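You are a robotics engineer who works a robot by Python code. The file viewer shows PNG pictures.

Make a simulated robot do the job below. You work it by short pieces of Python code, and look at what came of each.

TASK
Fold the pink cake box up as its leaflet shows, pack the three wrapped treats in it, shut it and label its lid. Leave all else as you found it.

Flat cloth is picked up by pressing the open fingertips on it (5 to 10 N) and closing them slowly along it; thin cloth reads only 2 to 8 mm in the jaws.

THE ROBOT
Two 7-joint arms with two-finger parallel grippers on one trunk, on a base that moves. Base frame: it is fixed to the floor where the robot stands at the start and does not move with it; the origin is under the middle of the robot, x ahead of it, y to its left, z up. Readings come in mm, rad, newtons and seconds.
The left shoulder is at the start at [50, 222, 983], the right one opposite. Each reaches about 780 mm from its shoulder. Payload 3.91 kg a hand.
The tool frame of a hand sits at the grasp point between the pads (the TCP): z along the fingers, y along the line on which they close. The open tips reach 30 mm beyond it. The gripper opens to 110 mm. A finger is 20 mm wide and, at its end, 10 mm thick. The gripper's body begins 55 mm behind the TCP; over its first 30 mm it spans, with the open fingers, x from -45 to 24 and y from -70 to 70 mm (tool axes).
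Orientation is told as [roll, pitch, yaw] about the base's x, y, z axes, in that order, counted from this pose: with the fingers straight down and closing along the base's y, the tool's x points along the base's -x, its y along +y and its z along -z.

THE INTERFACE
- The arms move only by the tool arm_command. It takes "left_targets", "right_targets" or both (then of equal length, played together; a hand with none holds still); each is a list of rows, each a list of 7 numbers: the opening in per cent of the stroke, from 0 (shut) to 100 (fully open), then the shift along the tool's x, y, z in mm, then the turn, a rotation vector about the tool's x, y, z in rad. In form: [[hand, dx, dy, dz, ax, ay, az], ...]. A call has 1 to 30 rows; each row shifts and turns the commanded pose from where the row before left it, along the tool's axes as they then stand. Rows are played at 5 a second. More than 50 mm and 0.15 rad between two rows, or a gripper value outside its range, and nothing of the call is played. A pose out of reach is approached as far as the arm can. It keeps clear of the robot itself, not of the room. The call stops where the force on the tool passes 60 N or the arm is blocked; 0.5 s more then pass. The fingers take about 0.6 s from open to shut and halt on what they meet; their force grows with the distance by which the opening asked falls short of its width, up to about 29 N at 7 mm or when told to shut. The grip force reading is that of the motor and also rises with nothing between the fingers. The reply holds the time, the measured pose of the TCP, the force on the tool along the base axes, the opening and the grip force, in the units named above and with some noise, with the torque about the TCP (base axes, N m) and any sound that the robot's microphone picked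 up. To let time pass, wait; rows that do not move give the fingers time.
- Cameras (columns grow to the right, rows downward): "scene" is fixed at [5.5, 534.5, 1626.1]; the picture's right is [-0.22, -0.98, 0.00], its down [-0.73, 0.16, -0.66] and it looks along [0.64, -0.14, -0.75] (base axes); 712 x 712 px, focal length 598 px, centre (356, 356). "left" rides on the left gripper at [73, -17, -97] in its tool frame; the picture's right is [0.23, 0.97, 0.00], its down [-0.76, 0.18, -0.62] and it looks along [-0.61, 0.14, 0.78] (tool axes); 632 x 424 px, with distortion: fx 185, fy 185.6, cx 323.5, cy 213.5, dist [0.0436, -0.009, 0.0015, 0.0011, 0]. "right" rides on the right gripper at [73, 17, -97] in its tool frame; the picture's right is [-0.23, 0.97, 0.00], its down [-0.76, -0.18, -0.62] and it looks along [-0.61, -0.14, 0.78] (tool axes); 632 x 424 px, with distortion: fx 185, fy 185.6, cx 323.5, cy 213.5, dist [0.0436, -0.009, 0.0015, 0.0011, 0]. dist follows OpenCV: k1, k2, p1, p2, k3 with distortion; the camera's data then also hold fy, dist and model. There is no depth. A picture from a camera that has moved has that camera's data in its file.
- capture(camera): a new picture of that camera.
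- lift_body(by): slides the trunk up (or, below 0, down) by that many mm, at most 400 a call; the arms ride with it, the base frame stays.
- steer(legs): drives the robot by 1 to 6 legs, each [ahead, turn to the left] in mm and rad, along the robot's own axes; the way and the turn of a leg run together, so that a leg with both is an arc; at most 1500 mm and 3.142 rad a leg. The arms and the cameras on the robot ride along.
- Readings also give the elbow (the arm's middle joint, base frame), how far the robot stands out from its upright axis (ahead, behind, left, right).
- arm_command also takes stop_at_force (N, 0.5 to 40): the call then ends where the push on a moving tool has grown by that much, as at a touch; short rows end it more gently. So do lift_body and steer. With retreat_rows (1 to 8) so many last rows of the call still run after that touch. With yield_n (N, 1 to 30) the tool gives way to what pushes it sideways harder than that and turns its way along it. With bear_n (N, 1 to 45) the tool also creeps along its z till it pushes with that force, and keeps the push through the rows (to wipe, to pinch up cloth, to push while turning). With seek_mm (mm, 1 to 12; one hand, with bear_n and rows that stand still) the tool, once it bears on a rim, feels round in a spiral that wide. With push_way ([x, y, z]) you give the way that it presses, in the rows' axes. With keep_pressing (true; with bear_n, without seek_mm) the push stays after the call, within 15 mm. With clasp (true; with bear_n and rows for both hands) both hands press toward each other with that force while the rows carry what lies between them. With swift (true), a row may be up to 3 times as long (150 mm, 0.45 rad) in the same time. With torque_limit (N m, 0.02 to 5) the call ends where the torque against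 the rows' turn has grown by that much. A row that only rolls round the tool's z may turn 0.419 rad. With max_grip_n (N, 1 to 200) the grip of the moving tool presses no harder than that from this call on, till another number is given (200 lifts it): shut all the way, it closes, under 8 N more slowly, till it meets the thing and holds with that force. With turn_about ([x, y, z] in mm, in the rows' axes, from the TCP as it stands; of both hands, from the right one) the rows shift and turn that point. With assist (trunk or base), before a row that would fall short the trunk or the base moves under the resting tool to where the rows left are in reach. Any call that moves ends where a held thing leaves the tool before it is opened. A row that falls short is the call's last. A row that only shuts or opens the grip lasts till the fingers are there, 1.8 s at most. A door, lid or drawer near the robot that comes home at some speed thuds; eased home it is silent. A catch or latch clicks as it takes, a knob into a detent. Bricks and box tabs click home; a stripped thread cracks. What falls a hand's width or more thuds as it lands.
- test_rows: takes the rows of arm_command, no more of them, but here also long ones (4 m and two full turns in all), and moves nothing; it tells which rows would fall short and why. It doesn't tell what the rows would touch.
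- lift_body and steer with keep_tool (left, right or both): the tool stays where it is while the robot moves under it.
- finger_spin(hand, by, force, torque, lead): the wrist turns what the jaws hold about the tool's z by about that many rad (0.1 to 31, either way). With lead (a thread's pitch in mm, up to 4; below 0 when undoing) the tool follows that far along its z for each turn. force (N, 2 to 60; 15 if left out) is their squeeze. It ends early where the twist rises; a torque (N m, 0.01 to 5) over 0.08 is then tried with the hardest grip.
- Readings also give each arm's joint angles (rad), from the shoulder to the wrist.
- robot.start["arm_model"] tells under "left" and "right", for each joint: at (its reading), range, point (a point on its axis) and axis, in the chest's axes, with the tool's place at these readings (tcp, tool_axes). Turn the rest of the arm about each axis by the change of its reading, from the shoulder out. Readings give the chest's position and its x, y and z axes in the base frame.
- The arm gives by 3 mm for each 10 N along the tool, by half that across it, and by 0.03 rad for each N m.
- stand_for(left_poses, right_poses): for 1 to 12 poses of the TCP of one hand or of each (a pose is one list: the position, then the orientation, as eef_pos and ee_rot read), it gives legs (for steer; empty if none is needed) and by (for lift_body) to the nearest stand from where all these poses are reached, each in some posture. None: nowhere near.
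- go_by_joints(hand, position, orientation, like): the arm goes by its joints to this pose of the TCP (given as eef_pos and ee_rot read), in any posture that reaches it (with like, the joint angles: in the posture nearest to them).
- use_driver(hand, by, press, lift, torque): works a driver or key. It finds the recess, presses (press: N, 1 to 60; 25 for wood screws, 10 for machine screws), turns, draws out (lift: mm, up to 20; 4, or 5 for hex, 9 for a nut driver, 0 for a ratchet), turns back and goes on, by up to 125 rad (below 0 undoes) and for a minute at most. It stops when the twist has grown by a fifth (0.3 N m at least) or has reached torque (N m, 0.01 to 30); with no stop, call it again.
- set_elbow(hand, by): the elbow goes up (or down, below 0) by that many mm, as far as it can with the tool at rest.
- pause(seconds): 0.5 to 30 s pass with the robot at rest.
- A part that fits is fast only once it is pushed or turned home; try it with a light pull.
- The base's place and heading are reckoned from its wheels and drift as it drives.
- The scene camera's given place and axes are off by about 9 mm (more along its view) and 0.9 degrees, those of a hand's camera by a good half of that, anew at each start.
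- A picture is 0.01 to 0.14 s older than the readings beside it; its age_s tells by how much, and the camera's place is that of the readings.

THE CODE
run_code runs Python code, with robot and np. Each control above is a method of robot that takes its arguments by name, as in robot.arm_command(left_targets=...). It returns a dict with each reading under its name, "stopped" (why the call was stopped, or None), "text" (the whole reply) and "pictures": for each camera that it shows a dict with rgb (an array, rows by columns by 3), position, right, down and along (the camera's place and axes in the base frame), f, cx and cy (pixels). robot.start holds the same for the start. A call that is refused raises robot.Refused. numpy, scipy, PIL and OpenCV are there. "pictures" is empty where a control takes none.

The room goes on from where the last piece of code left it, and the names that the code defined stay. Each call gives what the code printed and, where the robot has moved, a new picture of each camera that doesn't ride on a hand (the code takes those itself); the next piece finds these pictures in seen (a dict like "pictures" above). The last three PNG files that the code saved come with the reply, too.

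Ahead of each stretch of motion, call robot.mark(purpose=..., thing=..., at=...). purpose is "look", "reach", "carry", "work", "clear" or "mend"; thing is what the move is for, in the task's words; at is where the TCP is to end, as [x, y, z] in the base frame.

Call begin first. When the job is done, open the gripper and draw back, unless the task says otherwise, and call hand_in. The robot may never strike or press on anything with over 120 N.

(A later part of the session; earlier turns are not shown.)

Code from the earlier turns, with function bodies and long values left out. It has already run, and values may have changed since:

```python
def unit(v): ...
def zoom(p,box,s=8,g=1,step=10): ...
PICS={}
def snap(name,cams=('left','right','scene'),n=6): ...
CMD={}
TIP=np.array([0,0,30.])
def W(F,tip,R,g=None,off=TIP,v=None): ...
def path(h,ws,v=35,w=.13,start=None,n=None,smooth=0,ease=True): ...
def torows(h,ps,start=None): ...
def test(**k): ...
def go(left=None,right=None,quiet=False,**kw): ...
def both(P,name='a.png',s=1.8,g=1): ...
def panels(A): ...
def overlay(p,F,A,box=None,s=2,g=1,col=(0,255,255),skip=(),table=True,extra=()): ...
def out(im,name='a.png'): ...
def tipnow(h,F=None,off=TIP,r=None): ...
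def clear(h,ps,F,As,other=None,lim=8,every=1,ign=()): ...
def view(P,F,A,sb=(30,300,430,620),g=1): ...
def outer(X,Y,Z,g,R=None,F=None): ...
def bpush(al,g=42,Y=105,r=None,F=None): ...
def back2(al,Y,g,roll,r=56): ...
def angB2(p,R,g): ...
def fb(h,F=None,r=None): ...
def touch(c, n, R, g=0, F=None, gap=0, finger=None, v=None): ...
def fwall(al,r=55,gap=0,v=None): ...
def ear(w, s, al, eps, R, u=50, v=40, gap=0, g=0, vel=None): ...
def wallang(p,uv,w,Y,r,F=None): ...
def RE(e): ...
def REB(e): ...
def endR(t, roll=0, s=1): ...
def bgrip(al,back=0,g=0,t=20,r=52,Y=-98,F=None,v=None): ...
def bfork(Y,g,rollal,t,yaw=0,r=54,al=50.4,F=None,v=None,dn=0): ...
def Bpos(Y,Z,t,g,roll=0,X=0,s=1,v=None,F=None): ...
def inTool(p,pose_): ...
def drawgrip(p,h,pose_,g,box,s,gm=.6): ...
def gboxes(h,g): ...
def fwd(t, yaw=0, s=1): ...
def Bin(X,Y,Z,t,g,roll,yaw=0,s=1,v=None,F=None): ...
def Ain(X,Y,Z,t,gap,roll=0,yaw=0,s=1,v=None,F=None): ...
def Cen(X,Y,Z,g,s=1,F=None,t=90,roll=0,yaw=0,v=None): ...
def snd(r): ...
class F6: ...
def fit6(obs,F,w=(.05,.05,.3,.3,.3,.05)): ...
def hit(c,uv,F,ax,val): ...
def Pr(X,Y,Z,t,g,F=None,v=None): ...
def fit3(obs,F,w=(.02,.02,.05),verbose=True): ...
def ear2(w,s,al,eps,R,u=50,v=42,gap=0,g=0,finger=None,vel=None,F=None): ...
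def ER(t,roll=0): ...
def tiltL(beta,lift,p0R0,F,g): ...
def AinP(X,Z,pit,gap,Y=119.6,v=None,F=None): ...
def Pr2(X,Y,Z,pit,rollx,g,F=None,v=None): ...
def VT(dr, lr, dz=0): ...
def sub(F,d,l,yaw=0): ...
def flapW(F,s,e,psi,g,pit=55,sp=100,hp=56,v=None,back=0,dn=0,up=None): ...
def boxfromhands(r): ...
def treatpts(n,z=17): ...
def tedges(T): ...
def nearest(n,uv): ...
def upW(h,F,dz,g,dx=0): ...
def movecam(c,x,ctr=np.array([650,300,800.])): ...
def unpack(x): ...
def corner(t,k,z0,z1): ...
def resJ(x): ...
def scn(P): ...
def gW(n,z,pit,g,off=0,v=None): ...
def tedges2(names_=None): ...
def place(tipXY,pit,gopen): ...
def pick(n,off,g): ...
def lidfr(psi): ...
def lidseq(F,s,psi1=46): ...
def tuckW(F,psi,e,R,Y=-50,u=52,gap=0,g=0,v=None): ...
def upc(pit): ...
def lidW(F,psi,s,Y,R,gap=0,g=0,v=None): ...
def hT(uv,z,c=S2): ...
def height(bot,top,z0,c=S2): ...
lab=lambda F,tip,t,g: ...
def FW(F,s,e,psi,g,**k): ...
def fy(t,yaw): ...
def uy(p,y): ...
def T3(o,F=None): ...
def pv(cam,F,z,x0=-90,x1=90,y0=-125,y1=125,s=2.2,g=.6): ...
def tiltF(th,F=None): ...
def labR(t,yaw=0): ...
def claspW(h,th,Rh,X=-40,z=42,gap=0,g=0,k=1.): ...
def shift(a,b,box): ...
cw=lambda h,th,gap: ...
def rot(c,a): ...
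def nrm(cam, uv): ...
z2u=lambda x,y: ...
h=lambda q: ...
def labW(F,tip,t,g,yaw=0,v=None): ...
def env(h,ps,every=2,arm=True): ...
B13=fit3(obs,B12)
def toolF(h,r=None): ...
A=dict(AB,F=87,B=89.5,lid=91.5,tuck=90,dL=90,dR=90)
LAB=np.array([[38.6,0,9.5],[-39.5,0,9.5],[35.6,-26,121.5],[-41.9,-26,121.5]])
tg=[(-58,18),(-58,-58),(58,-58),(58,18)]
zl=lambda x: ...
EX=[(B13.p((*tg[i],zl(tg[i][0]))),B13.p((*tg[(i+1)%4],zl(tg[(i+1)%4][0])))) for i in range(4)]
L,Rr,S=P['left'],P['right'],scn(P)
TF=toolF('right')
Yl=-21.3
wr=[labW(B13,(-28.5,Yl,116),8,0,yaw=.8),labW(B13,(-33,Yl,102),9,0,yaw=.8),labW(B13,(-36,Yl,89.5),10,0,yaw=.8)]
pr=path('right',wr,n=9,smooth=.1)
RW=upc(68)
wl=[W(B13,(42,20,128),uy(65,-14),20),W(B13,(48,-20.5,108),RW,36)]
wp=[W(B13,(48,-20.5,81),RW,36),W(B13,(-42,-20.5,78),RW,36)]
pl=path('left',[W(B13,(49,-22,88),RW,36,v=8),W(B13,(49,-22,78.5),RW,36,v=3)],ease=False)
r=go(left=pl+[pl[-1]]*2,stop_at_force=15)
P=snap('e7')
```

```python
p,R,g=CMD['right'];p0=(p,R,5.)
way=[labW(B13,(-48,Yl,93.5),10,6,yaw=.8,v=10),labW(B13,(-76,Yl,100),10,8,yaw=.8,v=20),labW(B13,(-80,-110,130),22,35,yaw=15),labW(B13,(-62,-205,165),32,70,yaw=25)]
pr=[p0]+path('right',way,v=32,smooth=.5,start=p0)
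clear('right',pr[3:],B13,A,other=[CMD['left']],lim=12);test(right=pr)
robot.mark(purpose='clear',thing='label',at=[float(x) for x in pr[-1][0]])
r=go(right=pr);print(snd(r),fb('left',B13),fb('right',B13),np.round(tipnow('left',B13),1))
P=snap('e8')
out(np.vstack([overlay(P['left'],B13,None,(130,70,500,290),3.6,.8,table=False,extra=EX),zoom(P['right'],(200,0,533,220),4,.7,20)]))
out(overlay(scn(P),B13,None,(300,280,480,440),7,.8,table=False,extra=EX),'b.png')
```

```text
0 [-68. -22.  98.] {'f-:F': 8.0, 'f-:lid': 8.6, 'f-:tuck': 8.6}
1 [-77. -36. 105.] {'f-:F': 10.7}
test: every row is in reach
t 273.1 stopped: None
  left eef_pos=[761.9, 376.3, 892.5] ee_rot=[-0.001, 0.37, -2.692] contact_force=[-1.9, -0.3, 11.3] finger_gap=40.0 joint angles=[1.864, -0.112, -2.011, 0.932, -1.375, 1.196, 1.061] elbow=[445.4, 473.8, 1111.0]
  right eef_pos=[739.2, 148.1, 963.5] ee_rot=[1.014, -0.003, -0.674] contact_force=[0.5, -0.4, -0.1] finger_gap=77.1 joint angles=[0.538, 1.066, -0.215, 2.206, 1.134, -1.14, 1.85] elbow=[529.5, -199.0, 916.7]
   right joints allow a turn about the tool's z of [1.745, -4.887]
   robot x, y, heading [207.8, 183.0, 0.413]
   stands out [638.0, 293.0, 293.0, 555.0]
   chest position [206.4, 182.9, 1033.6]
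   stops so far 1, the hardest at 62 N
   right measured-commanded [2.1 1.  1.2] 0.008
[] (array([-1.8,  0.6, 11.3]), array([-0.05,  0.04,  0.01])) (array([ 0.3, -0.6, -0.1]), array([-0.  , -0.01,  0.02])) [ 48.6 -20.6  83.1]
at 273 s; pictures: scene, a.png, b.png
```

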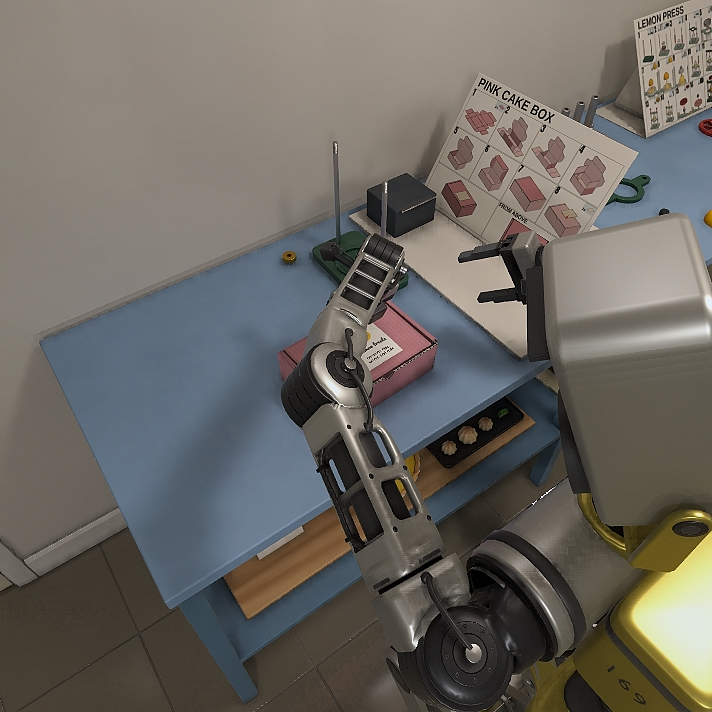

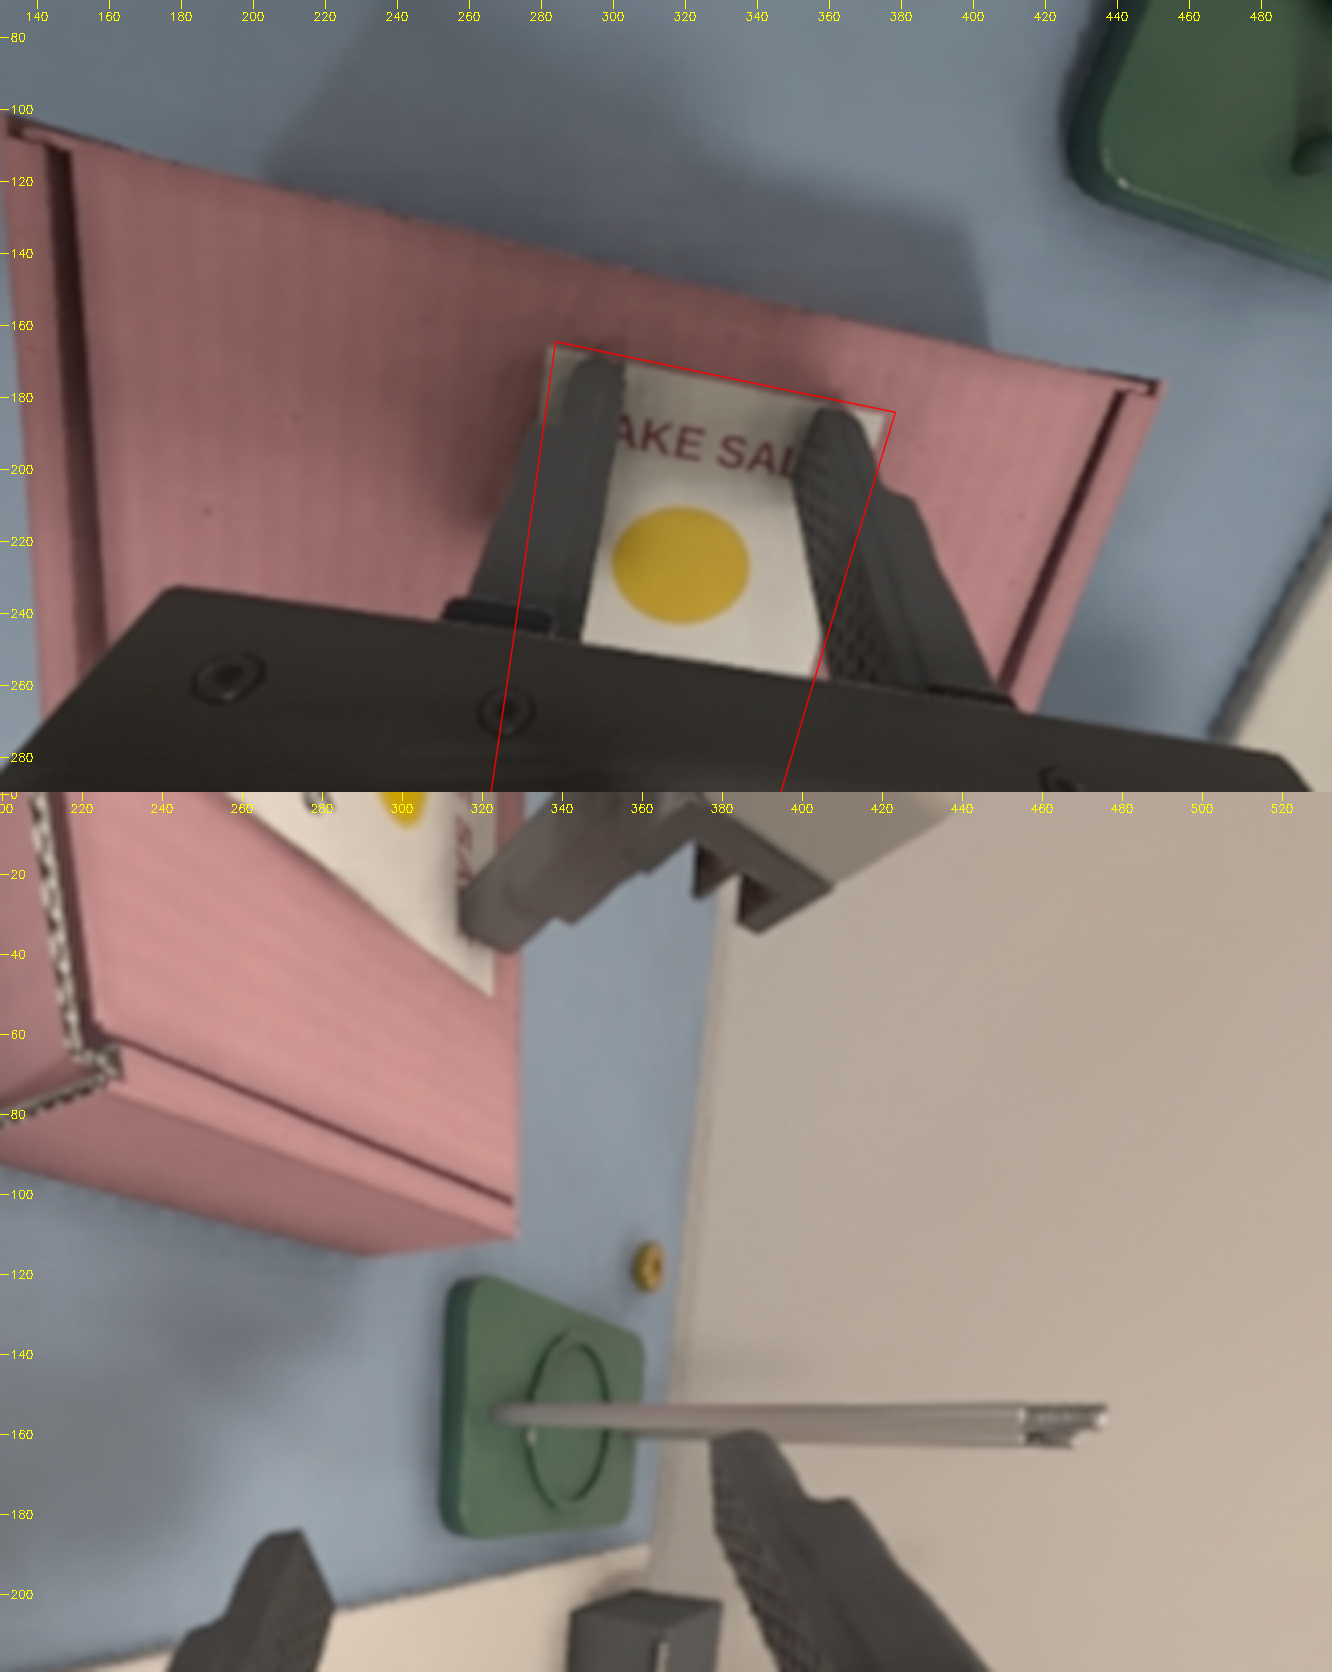

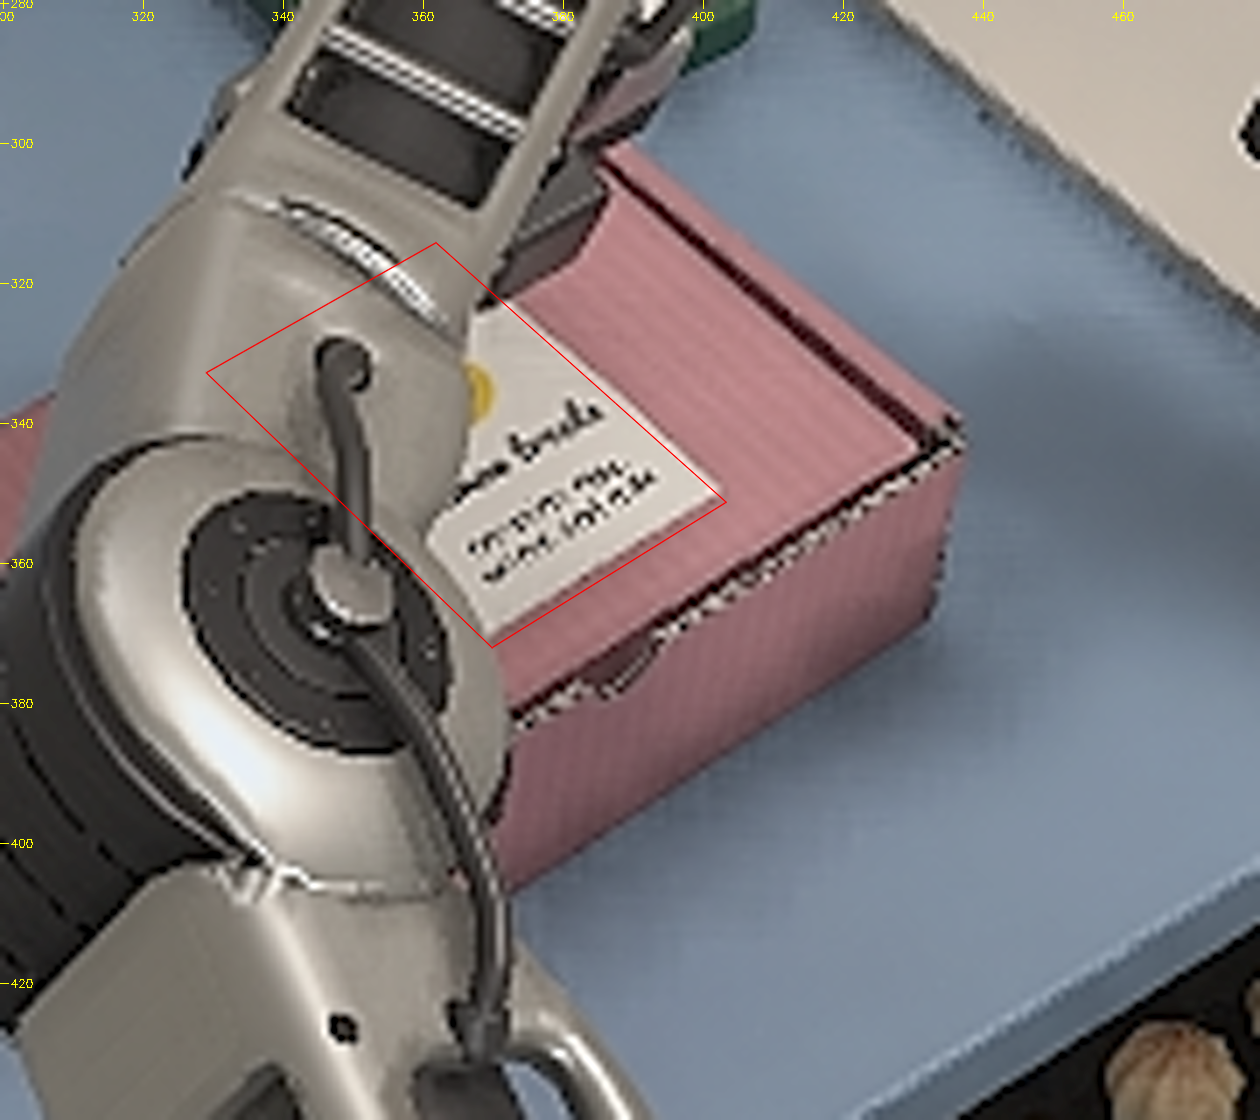

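```python
p,R,g=CMD['left'];ux=B13.R@unit(np.array([-1,0,-.023]))
pl=[(p+ux*d_,R,g) for d_ in(3,9,15,21)]
robot.mark(purpose='work',thing='label on the lid',at=[float(x) for x in p+ux*90])
r=go(left=pl,bear_n=8.5);print(snd(r),fb('left',B13),np.round(tipnow('left',B13),1));print([l for l in r['text'].split('\n') if 'left' not in l and 'right' not in l])
P=snap('e9')
out(np.vstack([overlay(P['left'],B13,None,(130,70,500,290),3.6,.8,table=False,extra=EX),zoom(P['right'],(200,0,533,130),4,.7,20)]))
print('box corner shift',shift(PICS['e8']['right'],P['right'],(210,50,240,85)),'label corner',shift(PICS['e8']['right'],P['right'],(312,42,330,58)),'scene box',shift(PICS['e8']['scene'],P['scene'],(420,330,445,375)))
```

```text
t 274.2 stopped: None
  left eef_pos=[748.3, 370.9, 891.9] ee_rot=[0.002, 0.386, -2.688] contact_force=[4.6, 2.0, 15.2] finger_gap=40.0 joint angles=[1.902, -0.077, -2.019, 1.065, -1.4, 1.173, 1.157] elbow=[436.2, 485.5, 1118.6]
  right eef_pos=[738.5, 148.8, 962.0] ee_rot=[1.014, -0.003, -0.674] contact_force=[0.7, 0.7, -0.3] finger_gap=77.1 joint angles=[0.538, 1.065, -0.216, 2.208, 1.133, -1.14, 1.852] elbow=[532.8, -198.5, 917.1]
   left joints allow a turn about the tool's z of [4.014, -1.92]
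   robot x, y, heading [207.8, 183.1, 0.413]
   stands out [619.0, 293.0, 293.0, 555.0]
   chest position [206.6, 183.1, 1033.7]
   stops so far 1, the hardest at 62 N
   left measured-commanded [4.6 5.1 4.7] 0.003
[] (array([ 5. , -0.2, 15.2]), array([-0.03, -0.21,  0.01])) [ 34.4 -19.5  82.7]
['t: 274.2', 'robot x, y, heading: [207.8, 183.1, 0.413]', 'stands out: [619.0, 293.0, 293.0, 555.0]', 'chest position: [206.6, 183.1, 1033.7]', 'chest axes: [[0.9166, 0.3997, 0.001], [-0.3997, 0.9166, -0.0002], [-0.001, -0.0002, 1.0]]', 'stops so far: 1, the hardest at 62 N']
box corner shift [-11.67  -3.71] label corner None scene box [3.61 3.13]
at 274 s; pictures: scene, a.png
```

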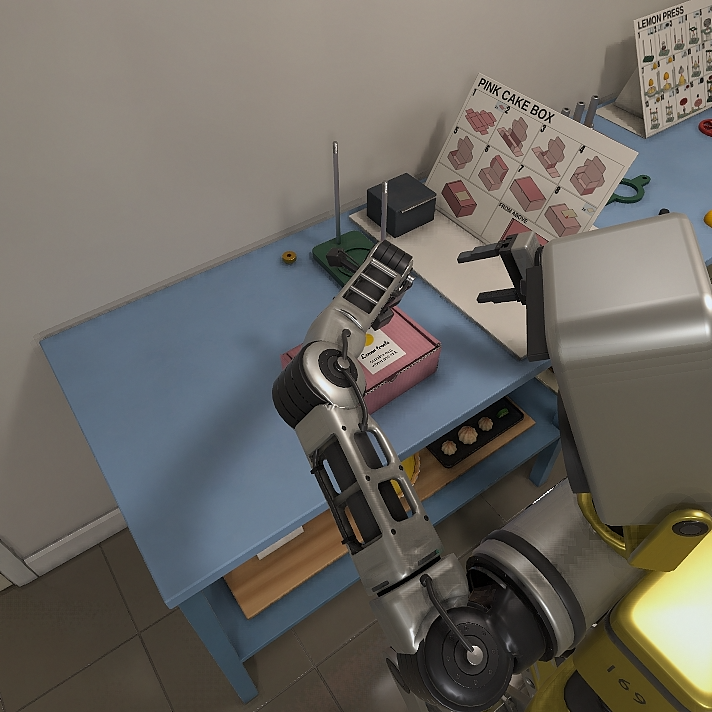

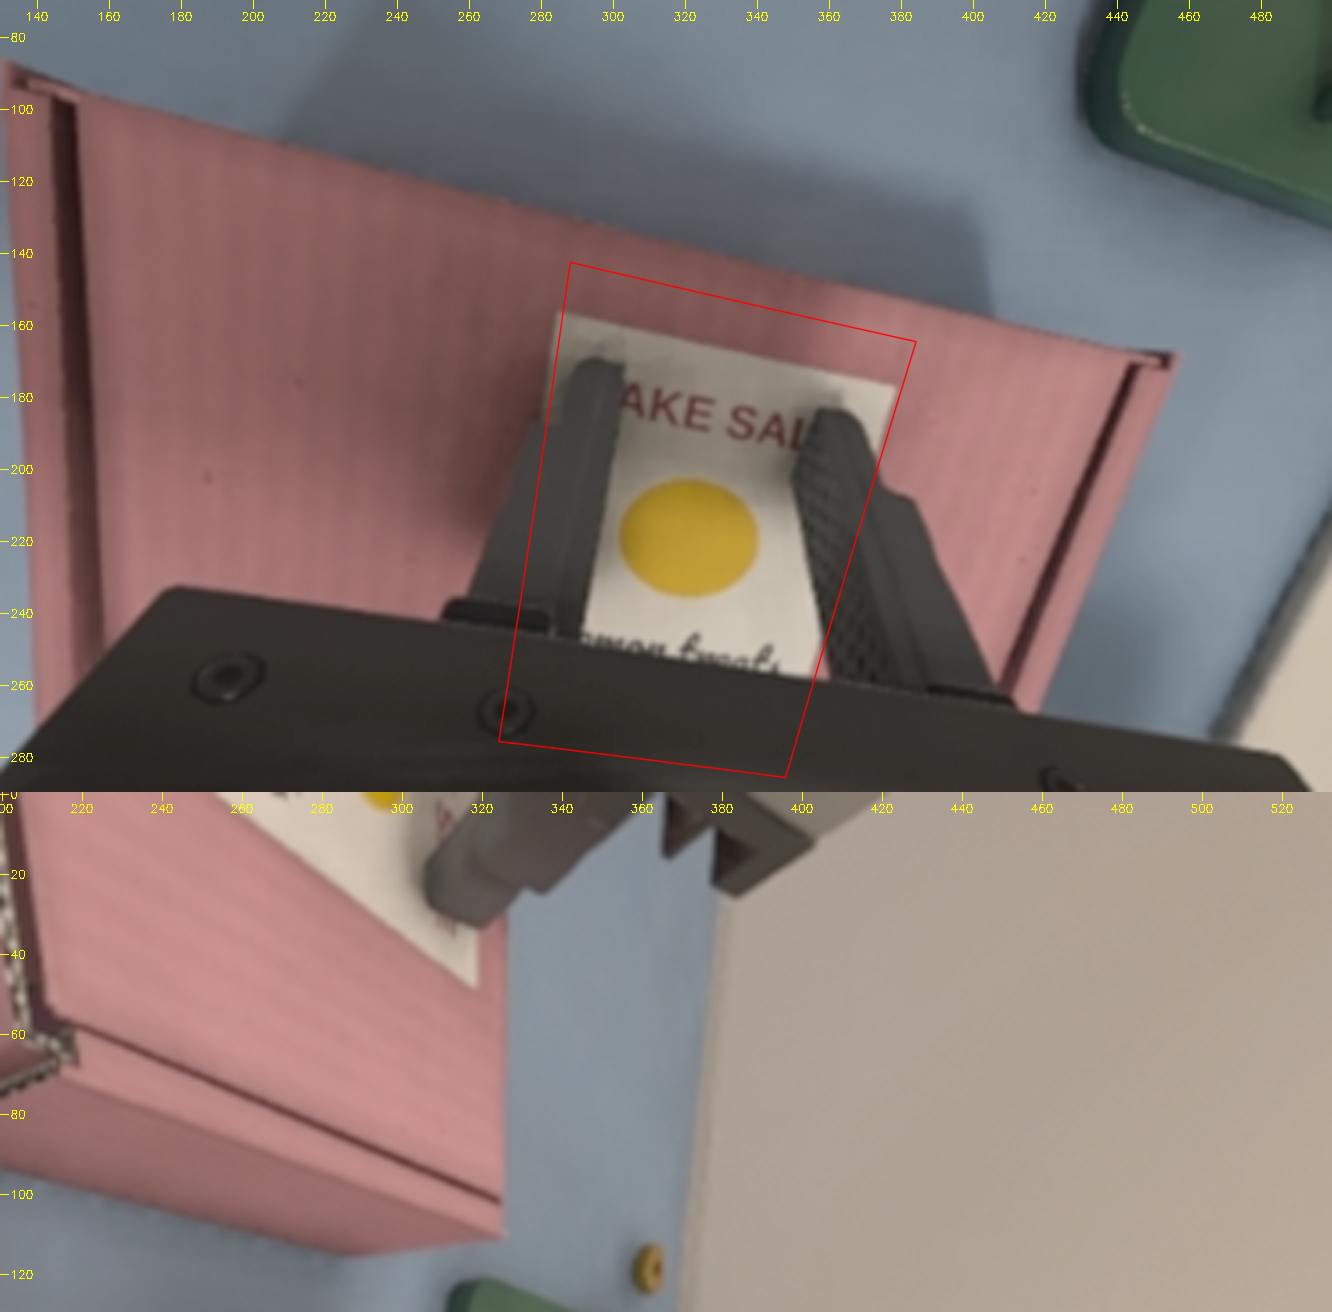

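```python
L,Rr,S=P['left'],P['right'],scn(P)
obs=[(L,(77,119,79),(129.5,86)),(L,(77,-119,79),(457.5,167.5)),(S,(-77,-119,79),(440.6,342.6)),(S,(-77,-119,0),(435.9,371.1)),(Rr,(77,-119,79),(325.5,111)),(Rr,(-77,-119,79),(215,68))]
B14=fit3(obs,B13)
print('left tip',np.round(tipnow('left',B14),1))
Rs=labR(32,25)
stop=lambda gap:touch(np.array([-78.6,-88,48.]),unit(np.array([-1,0,-.05])),Rs,0,F=B14,gap=gap)
wr=[W(B14,(-100,-140,100),Rs,20),stop(10),stop(.5)];wr[-1]['v']=5
pr=path('right',wr,v=30,smooth=.5)
p,R,g=CMD['left'];ux=B14.R@unit(np.array([-1,0,-.023]))
wipe=[(p+ux*d_,R,g) for d_ in np.linspace(0,88,8)]
clear('right',path('right',wr,n=20,smooth=.5),B14,A,other=[CMD['left']],lim=9)
clear('right',[pr[-1]]*8,B14,A,other=wipe,lim=35,ign=tuple(panels(A).keys()))
env('right',pr,every=3,arm=False)
test(right=pr+[pr[-1]]*8,left=[CMD['left']]*len(pr)+wipe)
```

```text
[-8.95 -2.12  0.15] [-1.4  0.5  4.5 -0.1 -0.  -0.6  0.5 -0.2  0.8 -1.9 -1.1 -0.8]
left tip [ 43.3 -17.5  82.7]
11 [ -99. -108.   68.] {'f+:F': 7.9, 'f+:eFR': 8.1}
12 [ -99. -100.   59.] {'f+:F': 8.6}
14 [-98. -89.  48.] {'f+:F': 8.7}
15 [-96. -88.  47.] {'f+:F': 7.2}
16 [-94. -88.  47.] {'f+:F': 5.5}
17 [-92. -88.  47.] {'f+:F': 3.7, 'f-:F': 8.9}
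18 [-91. -88.  47.] {'f+:F': 2.0, 'f-:F': 7.1}
19 [-90. -88.  47.] {'f+:F': 1.2, 'f+:tuck': 8.2, 'f-:F': 6.3}
7 [-90. -88.  47.] {'rail:Orail': 32.2, 'rail:Obody': 32.9}
0 tip [ 125. -656.  156.] table 118 leaflet 268 rod 191 box 85 | wrist [ -41. -741.  272.] elbow [-227. -911.  133.] ikerr 0.0 margin 0.25 
3 tip [  85. -603.   99.] table 82 leaflet 999 rod 243 box 39 | wrist [ -80. -689.  216.] elbow [-242. -894.   93.] ikerr 0.0 margin 0.07 
6 tip [  85. -552.   47.] table 39 leaflet 999 rod 259 box 16 | wrist [ -81. -637.  164.] elbow [-238. -844.   37.] ikerr 0.0 margin 0.10 
8 tip [  92. -551.   47.] table 39 leaflet 346 rod 252 box 9 | wrist [ -74. -637.  164.] elbow [-235. -837.   31.] ikerr 0.0 margin 0.13 
test: every row is in reach
at 274 s; pictures: scene
```

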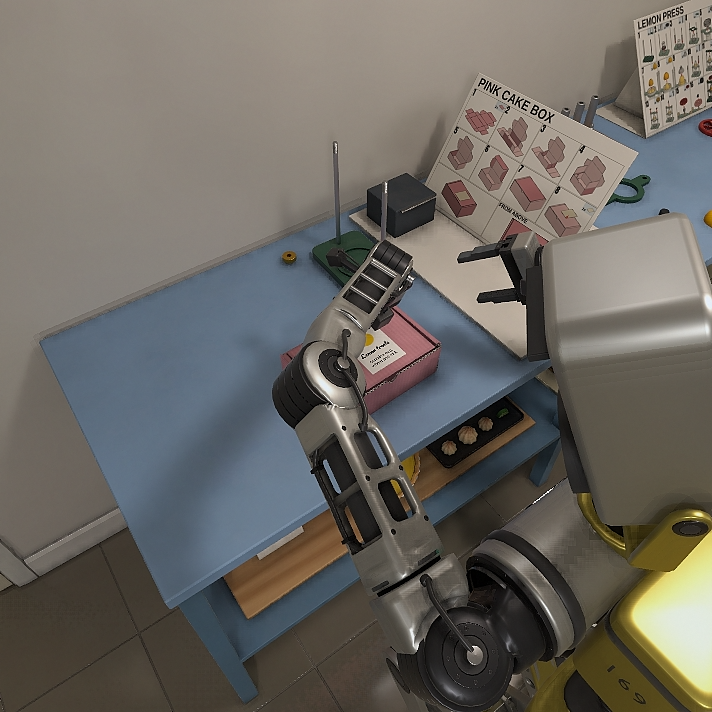

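```python
robot.mark(purpose='mend',thing='pink cake box: steady it for the label',at=[float(x) for x in pr[-1][0]])
r=go(right=pr+[pr[-1]],quiet=True);print(r['stopped'],fb('right',B14),fb('left',B14),np.round(tipnow('right',B14),1))
if not r['stopped'] and np.linalg.norm(r['right_contact_force'])<8:
    p,R,g=CMD['left']
    pl=[(p+ux*d_,R,g) for d_ in(3,9,15,21,27,33,39,44)]
    robot.mark(purpose='work',thing='label on the lid',at=[float(x) for x in p+ux*84])
    r=go(left=pl,bear_n=8.5);print(snd(r),fb('left',B14),fb('right',B14),np.round(tipnow('left',B14),1))
P=snap('f0')
EX=[(B14.p((*tg[i],zl(tg[i][0]))),B14.p((*tg[(i+1)%4],zl(tg[(i+1)%4][0])))) for i in range(4)]
out(np.vstack([overlay(P['left'],B14,None,(130,20,500,290),3.6,.8,table=False,extra=EX),zoom(P['right'],(150,0,594,220),3,.7,20)]))
```

```text
right measured-commanded [-1.6  0.7 -0.4] 0.004
None (array([-3.5, -0.5,  0.5]), array([-0.03,  0.04,  0.06])) (array([ 5.1, -0.6, 14.9]), array([-0.06, -0.21,  0.02])) [-90.9 -86.6  46.9]
t 278.3 stopped: None
  left eef_pos=[709.2, 351.6, 891.4] ee_rot=[0.001, 0.389, -2.687] contact_force=[4.9, 3.6, 17.2] finger_gap=40.0 joint angles=[1.969, -0.024, -2.025, 1.302, -1.435, 1.154, 1.335] elbow=[430.4, 493.7, 1142.6]
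  right eef_pos=[654.8, 234.3, 845.4] ee_rot=[1.01, 0.001, -0.677] contact_force=[-2.6, -1.4, 0.4] finger_gap=0.2 joint angles=[0.312, 0.764, -0.541, 2.381, 0.454, -1.138, 2.089] elbow=[500.6, -148.0, 829.2]
   left joints allow a turn about the tool's z of [4.363, -1.92]
   robot x, y, heading [207.7, 183.0, 0.413]
   stands out [577.0, 293.0, 293.0, 492.0]
   chest position [207.2, 183.7, 1034.4]
   stops so far 1, the hardest at 62 N
   left measured-commanded [5.  5.1 5.2] 0.005
[] (array([ 6. ,  1.1, 17.2]), array([ 0.02, -0.25, -0.03])) (array([-3. , -0.1,  0.4]), array([-0.03,  0.03,  0.01])) [ -0.2 -17.6  82.2]
at 278 s; pictures: scene, a.png
```

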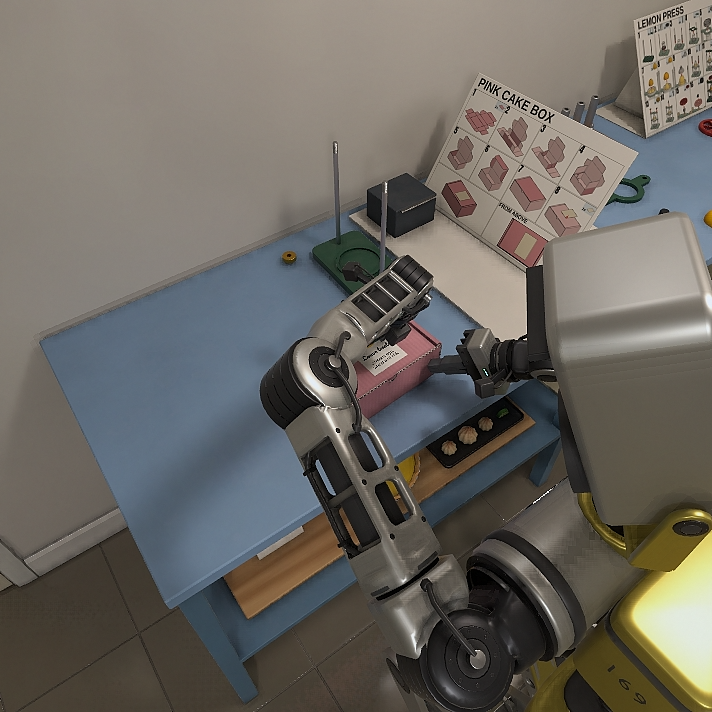

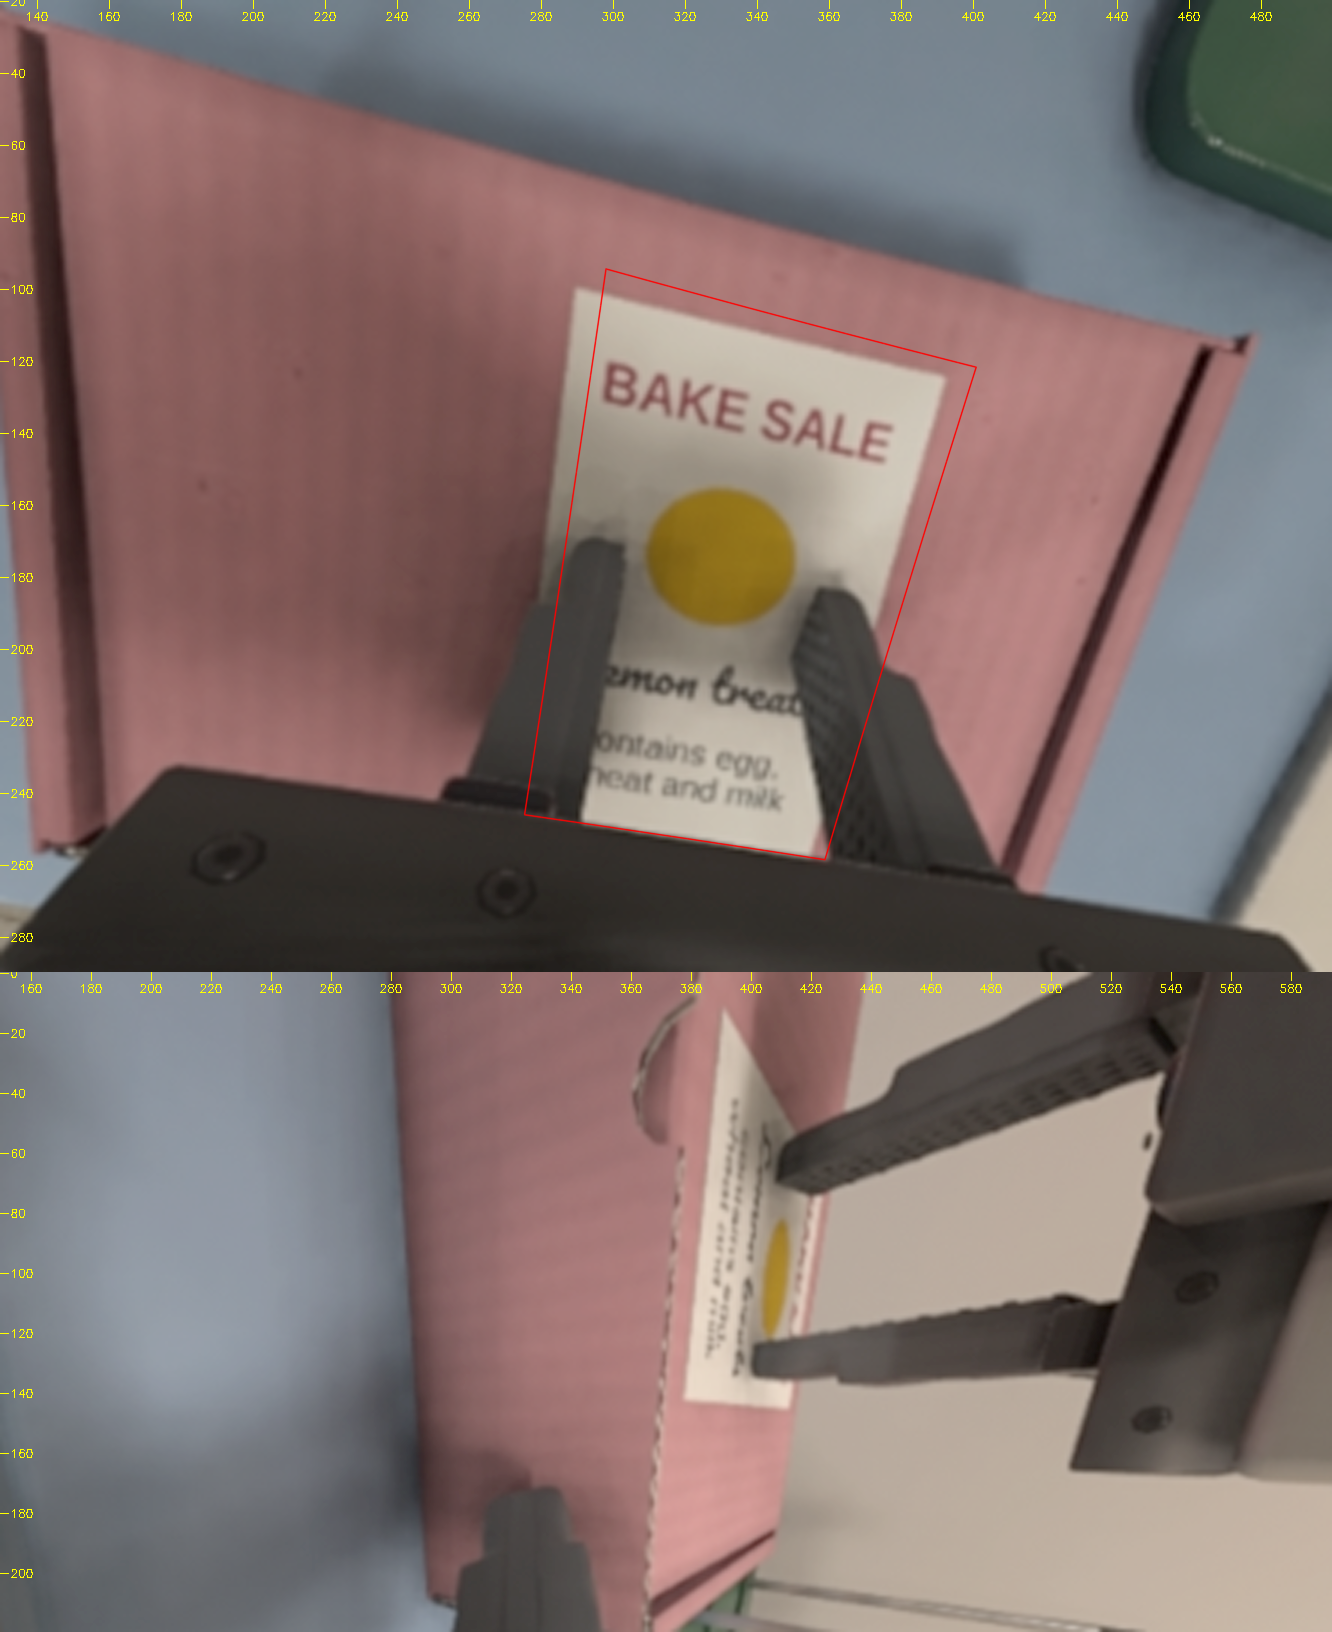

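```python
L=P['left']
hh=lambda uv,z:np.round(hit(L,uv,B14,2,z)[:2],1)
br,fl=hh((478.3,112),79),hh((138.3,256.5),79);c0_=(br+fl)/2
lf,lr=hh((289.3,99.3),77.6),hh((392.5,124.3),77.6)
print('box',br,fl,'centre',c0_,'label far corners',lf-c0_,lr-c0_)
off=(lf+lr)/2-c0_-np.array([58,-20]);print('offset',off)
if np.abs(off).max()<6:
    p,R,g=CMD['left']
    pl=[(p+ux*d_+[0,0,min(1.2,d_*.1)],R,g) for d_ in(3,9,15,21,27,33,39,43,45)]
    r=go(left=pl+[pl[-1]]);print(snd(r),fb('left',B14),fb('right',B14),np.round(tipnow('left',B14),1))
P=snap('f1')
out(np.vstack([zoom(P['left'],(130,0,530,260),3.33,.8,20),zoom(P['right'],(150,0,594,220),3,.7,20)]))
```

```text
box [  75.5 -112. ] [-81.  118.5] centre [-2.75  3.25] label far corners [56.45 19.85] [ 57.75 -55.85]
offset [-0.9  2. ]
t 280.5 stopped: None
  left eef_pos=[668.2, 332.3, 888.8] ee_rot=[-0.004, 0.388, -2.684] contact_force=[4.9, 2.4, 14.8] finger_gap=40.0 joint angles=[2.032, 0.003, -2.019, 1.506, -1.461, 1.15, 1.504] elbow=[419.0, 500.4, 1159.0]
  right eef_pos=[655.1, 234.6, 845.7] ee_rot=[1.012, 0.0, -0.679] contact_force=[-2.4, -1.4, 1.8] finger_gap=0.2 joint angles=[0.314, 0.764, -0.541, 2.381, 0.452, -1.138, 2.089] elbow=[498.3, -150.6, 829.5]
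   left joints allow a turn about the tool's z of [4.363, -1.571]
   robot x, y, heading [207.8, 183.0, 0.413]
   stands out [531.0, 293.0, 293.0, 491.0]
   chest position [207.4, 183.8, 1034.4]
   stops so far 1, the hardest at 62 N
   left measured-commanded [4.4 5.7 2.4] 0.008
[] (array([ 5.5, -0. , 14.8]), array([ 0.08, -0.24, -0.07])) (array([-2.8, -0.2,  1.8]), array([0.  , 0.  , 0.02])) [-45.5 -16.7  79.6]
at 280 s; pictures: scene, a.png
```

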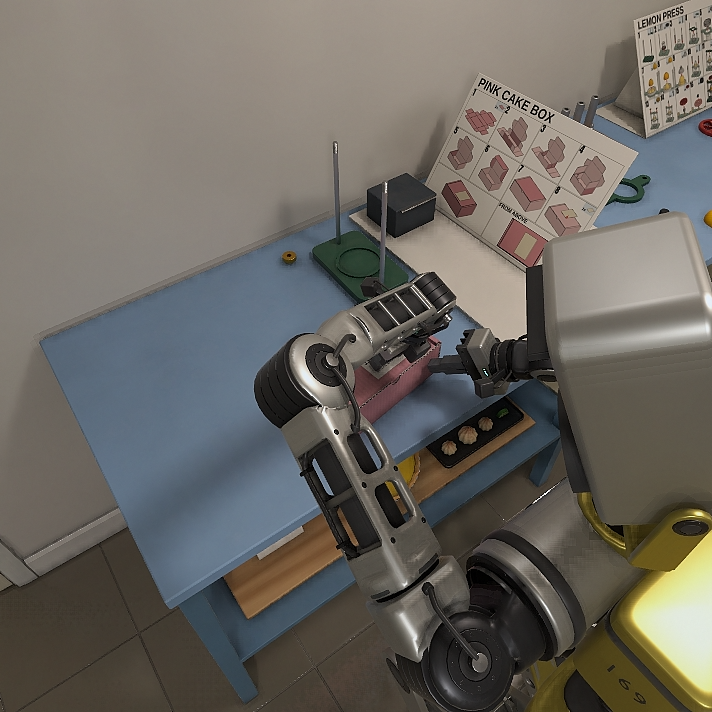

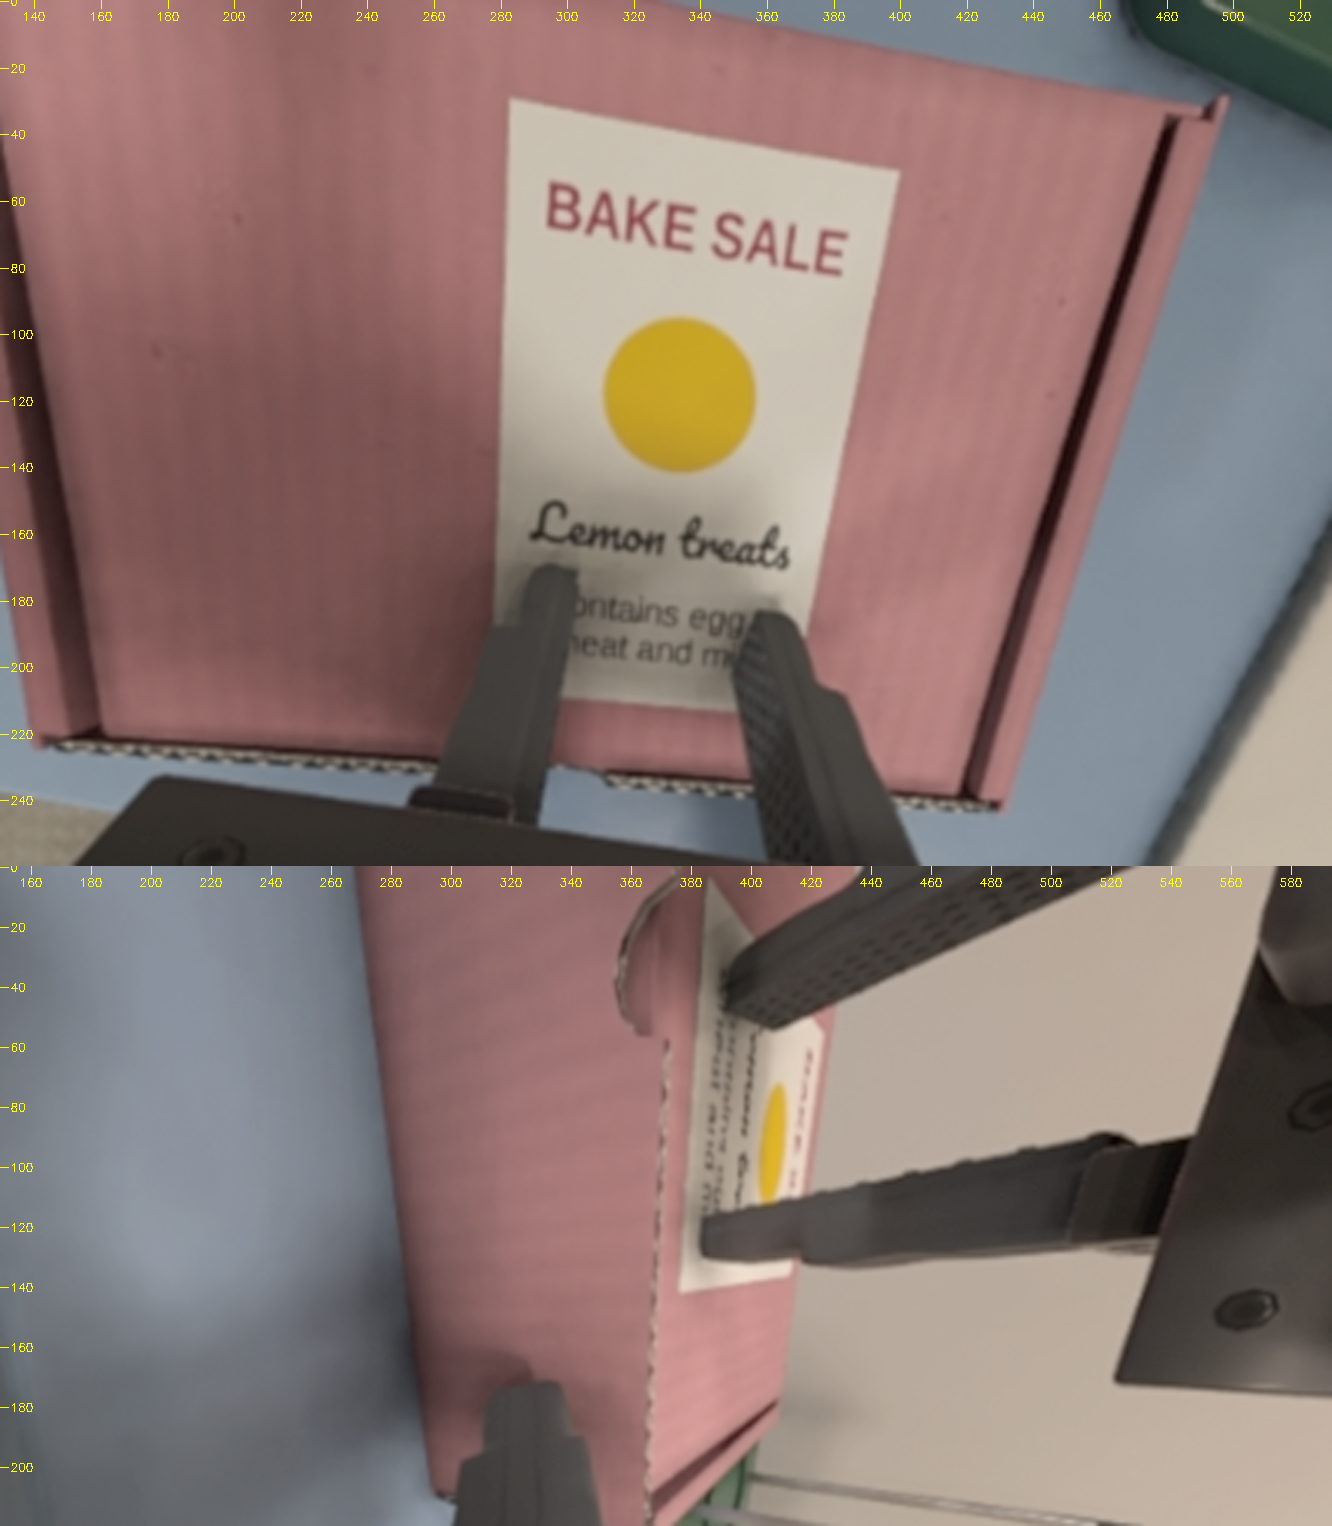

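```python
RWn=B14.R.T@CMD['left'][1];tl0=B14.inv(CMD['left'][0]+CMD['left'][1]@TIP)
wl=[W(B14,tl0+[3,0,32],RWn,38,v=16),W(B14,(-55,70,160),uy(63,-16),70),W(B14,(-65,175,185),uy(58,-30),100)]
wr=[W(B14,(-101,-93,52),Rs,0,v=6),W(B14,(-104,-150,100),Rs,40),W(B14,(-85,-215,165),Rs,100)]
pl=path('left',wl,v=34,smooth=.5);pr=path('right',wr,v=26,smooth=.5)
n=max(len(pl),len(pr));pl=path('left',wl,v=34,smooth=.5,n=n);pr=path('right',wr,v=26,smooth=.5,n=n)
clear('right',pr[1:],B14,A,other=pl[1:],lim=10);env('right',pr,every=3,arm=False)
t_=robot.test_rows(left_targets=torows('left',pl),right_targets=torows('right',pr))['text'];print(t_)
if 'every row' in t_:
    robot.mark(purpose='clear',thing='pink cake box',at=[float(x) for x in pl[-1][0]])
    r=go(left=pl,right=pr);print(snd(r))
    P=snap('g0',n=10)
    out(zoom(scn(P),(250,260,490,460),5.5,.85,20),'a.png')
    both(P,'b.png',s=2,g=.75)
```

```text
0 [-97. -91.  50.] {'f+:F': 8.2}
0 tip [  89. -553.   48.] table 40 leaflet 999 rod 254 box 12 | wrist [ -76. -638.  165.] elbow [-232. -850.   45.] ikerr 0.0 margin 0.12 
3 tip [  80. -580.   72.] table 56 leaflet 999 rod 252 box 19 | wrist [ -85. -666.  188.] elbow [-245. -870.   62.] ikerr 0.0 margin 0.06 
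6 tip [  87. -635.  122.] table 85 leaflet 317 rod 229 box 69 | wrist [ -79. -721.  238.] elbow [-258. -908.  112.] ikerr 0.0 margin 0.09 
9 tip [ 102. -678.  165.] table 110 leaflet 308 rod 207 box 114 | wrist [ -64. -764.  282.] elbow [-262. -926.  148.] ikerr 0.0 margin 0.20 
every row is in reach
t 283.7 stopped: None
  left eef_pos=[563.1, 505.3, 988.8] ee_rot=[0.005, 0.538, 3.08] contact_force=[1.0, -0.8, 0.3] finger_gap=109.6 joint angles=[2.246, 0.887, -1.95, 2.04, -1.454, 1.093, 0.675] elbow=[225.9, 671.7, 1157.2]
  right eef_pos=[715.2, 123.6, 963.2] ee_rot=[1.01, 0.002, -0.676] contact_force=[-0.1, 0.0, -0.5] finger_gap=110.0 joint angles=[0.305, 1.243, -0.035, 2.304, 1.225, -1.018, 1.888] elbow=[500.6, -237.5, 950.2]
   left joints allow a turn about the tool's z of [3.665, -2.269]
   right joints allow a turn about the tool's z of [1.745, -4.887]
   robot x, y, heading [207.7, 183.0, 0.413]
   stands out [505.0, 293.0, 508.0, 576.0]
   chest position [206.9, 182.4, 1034.0]
   stops so far 1, the hardest at 62 N
   left measured-commanded [ 2.6  3.3 -3. ] 0.021
   right measured-commanded [0.9 1.4 0.9] 0.004
[]
at 284 s; pictures: scene, a.png, b.png
```

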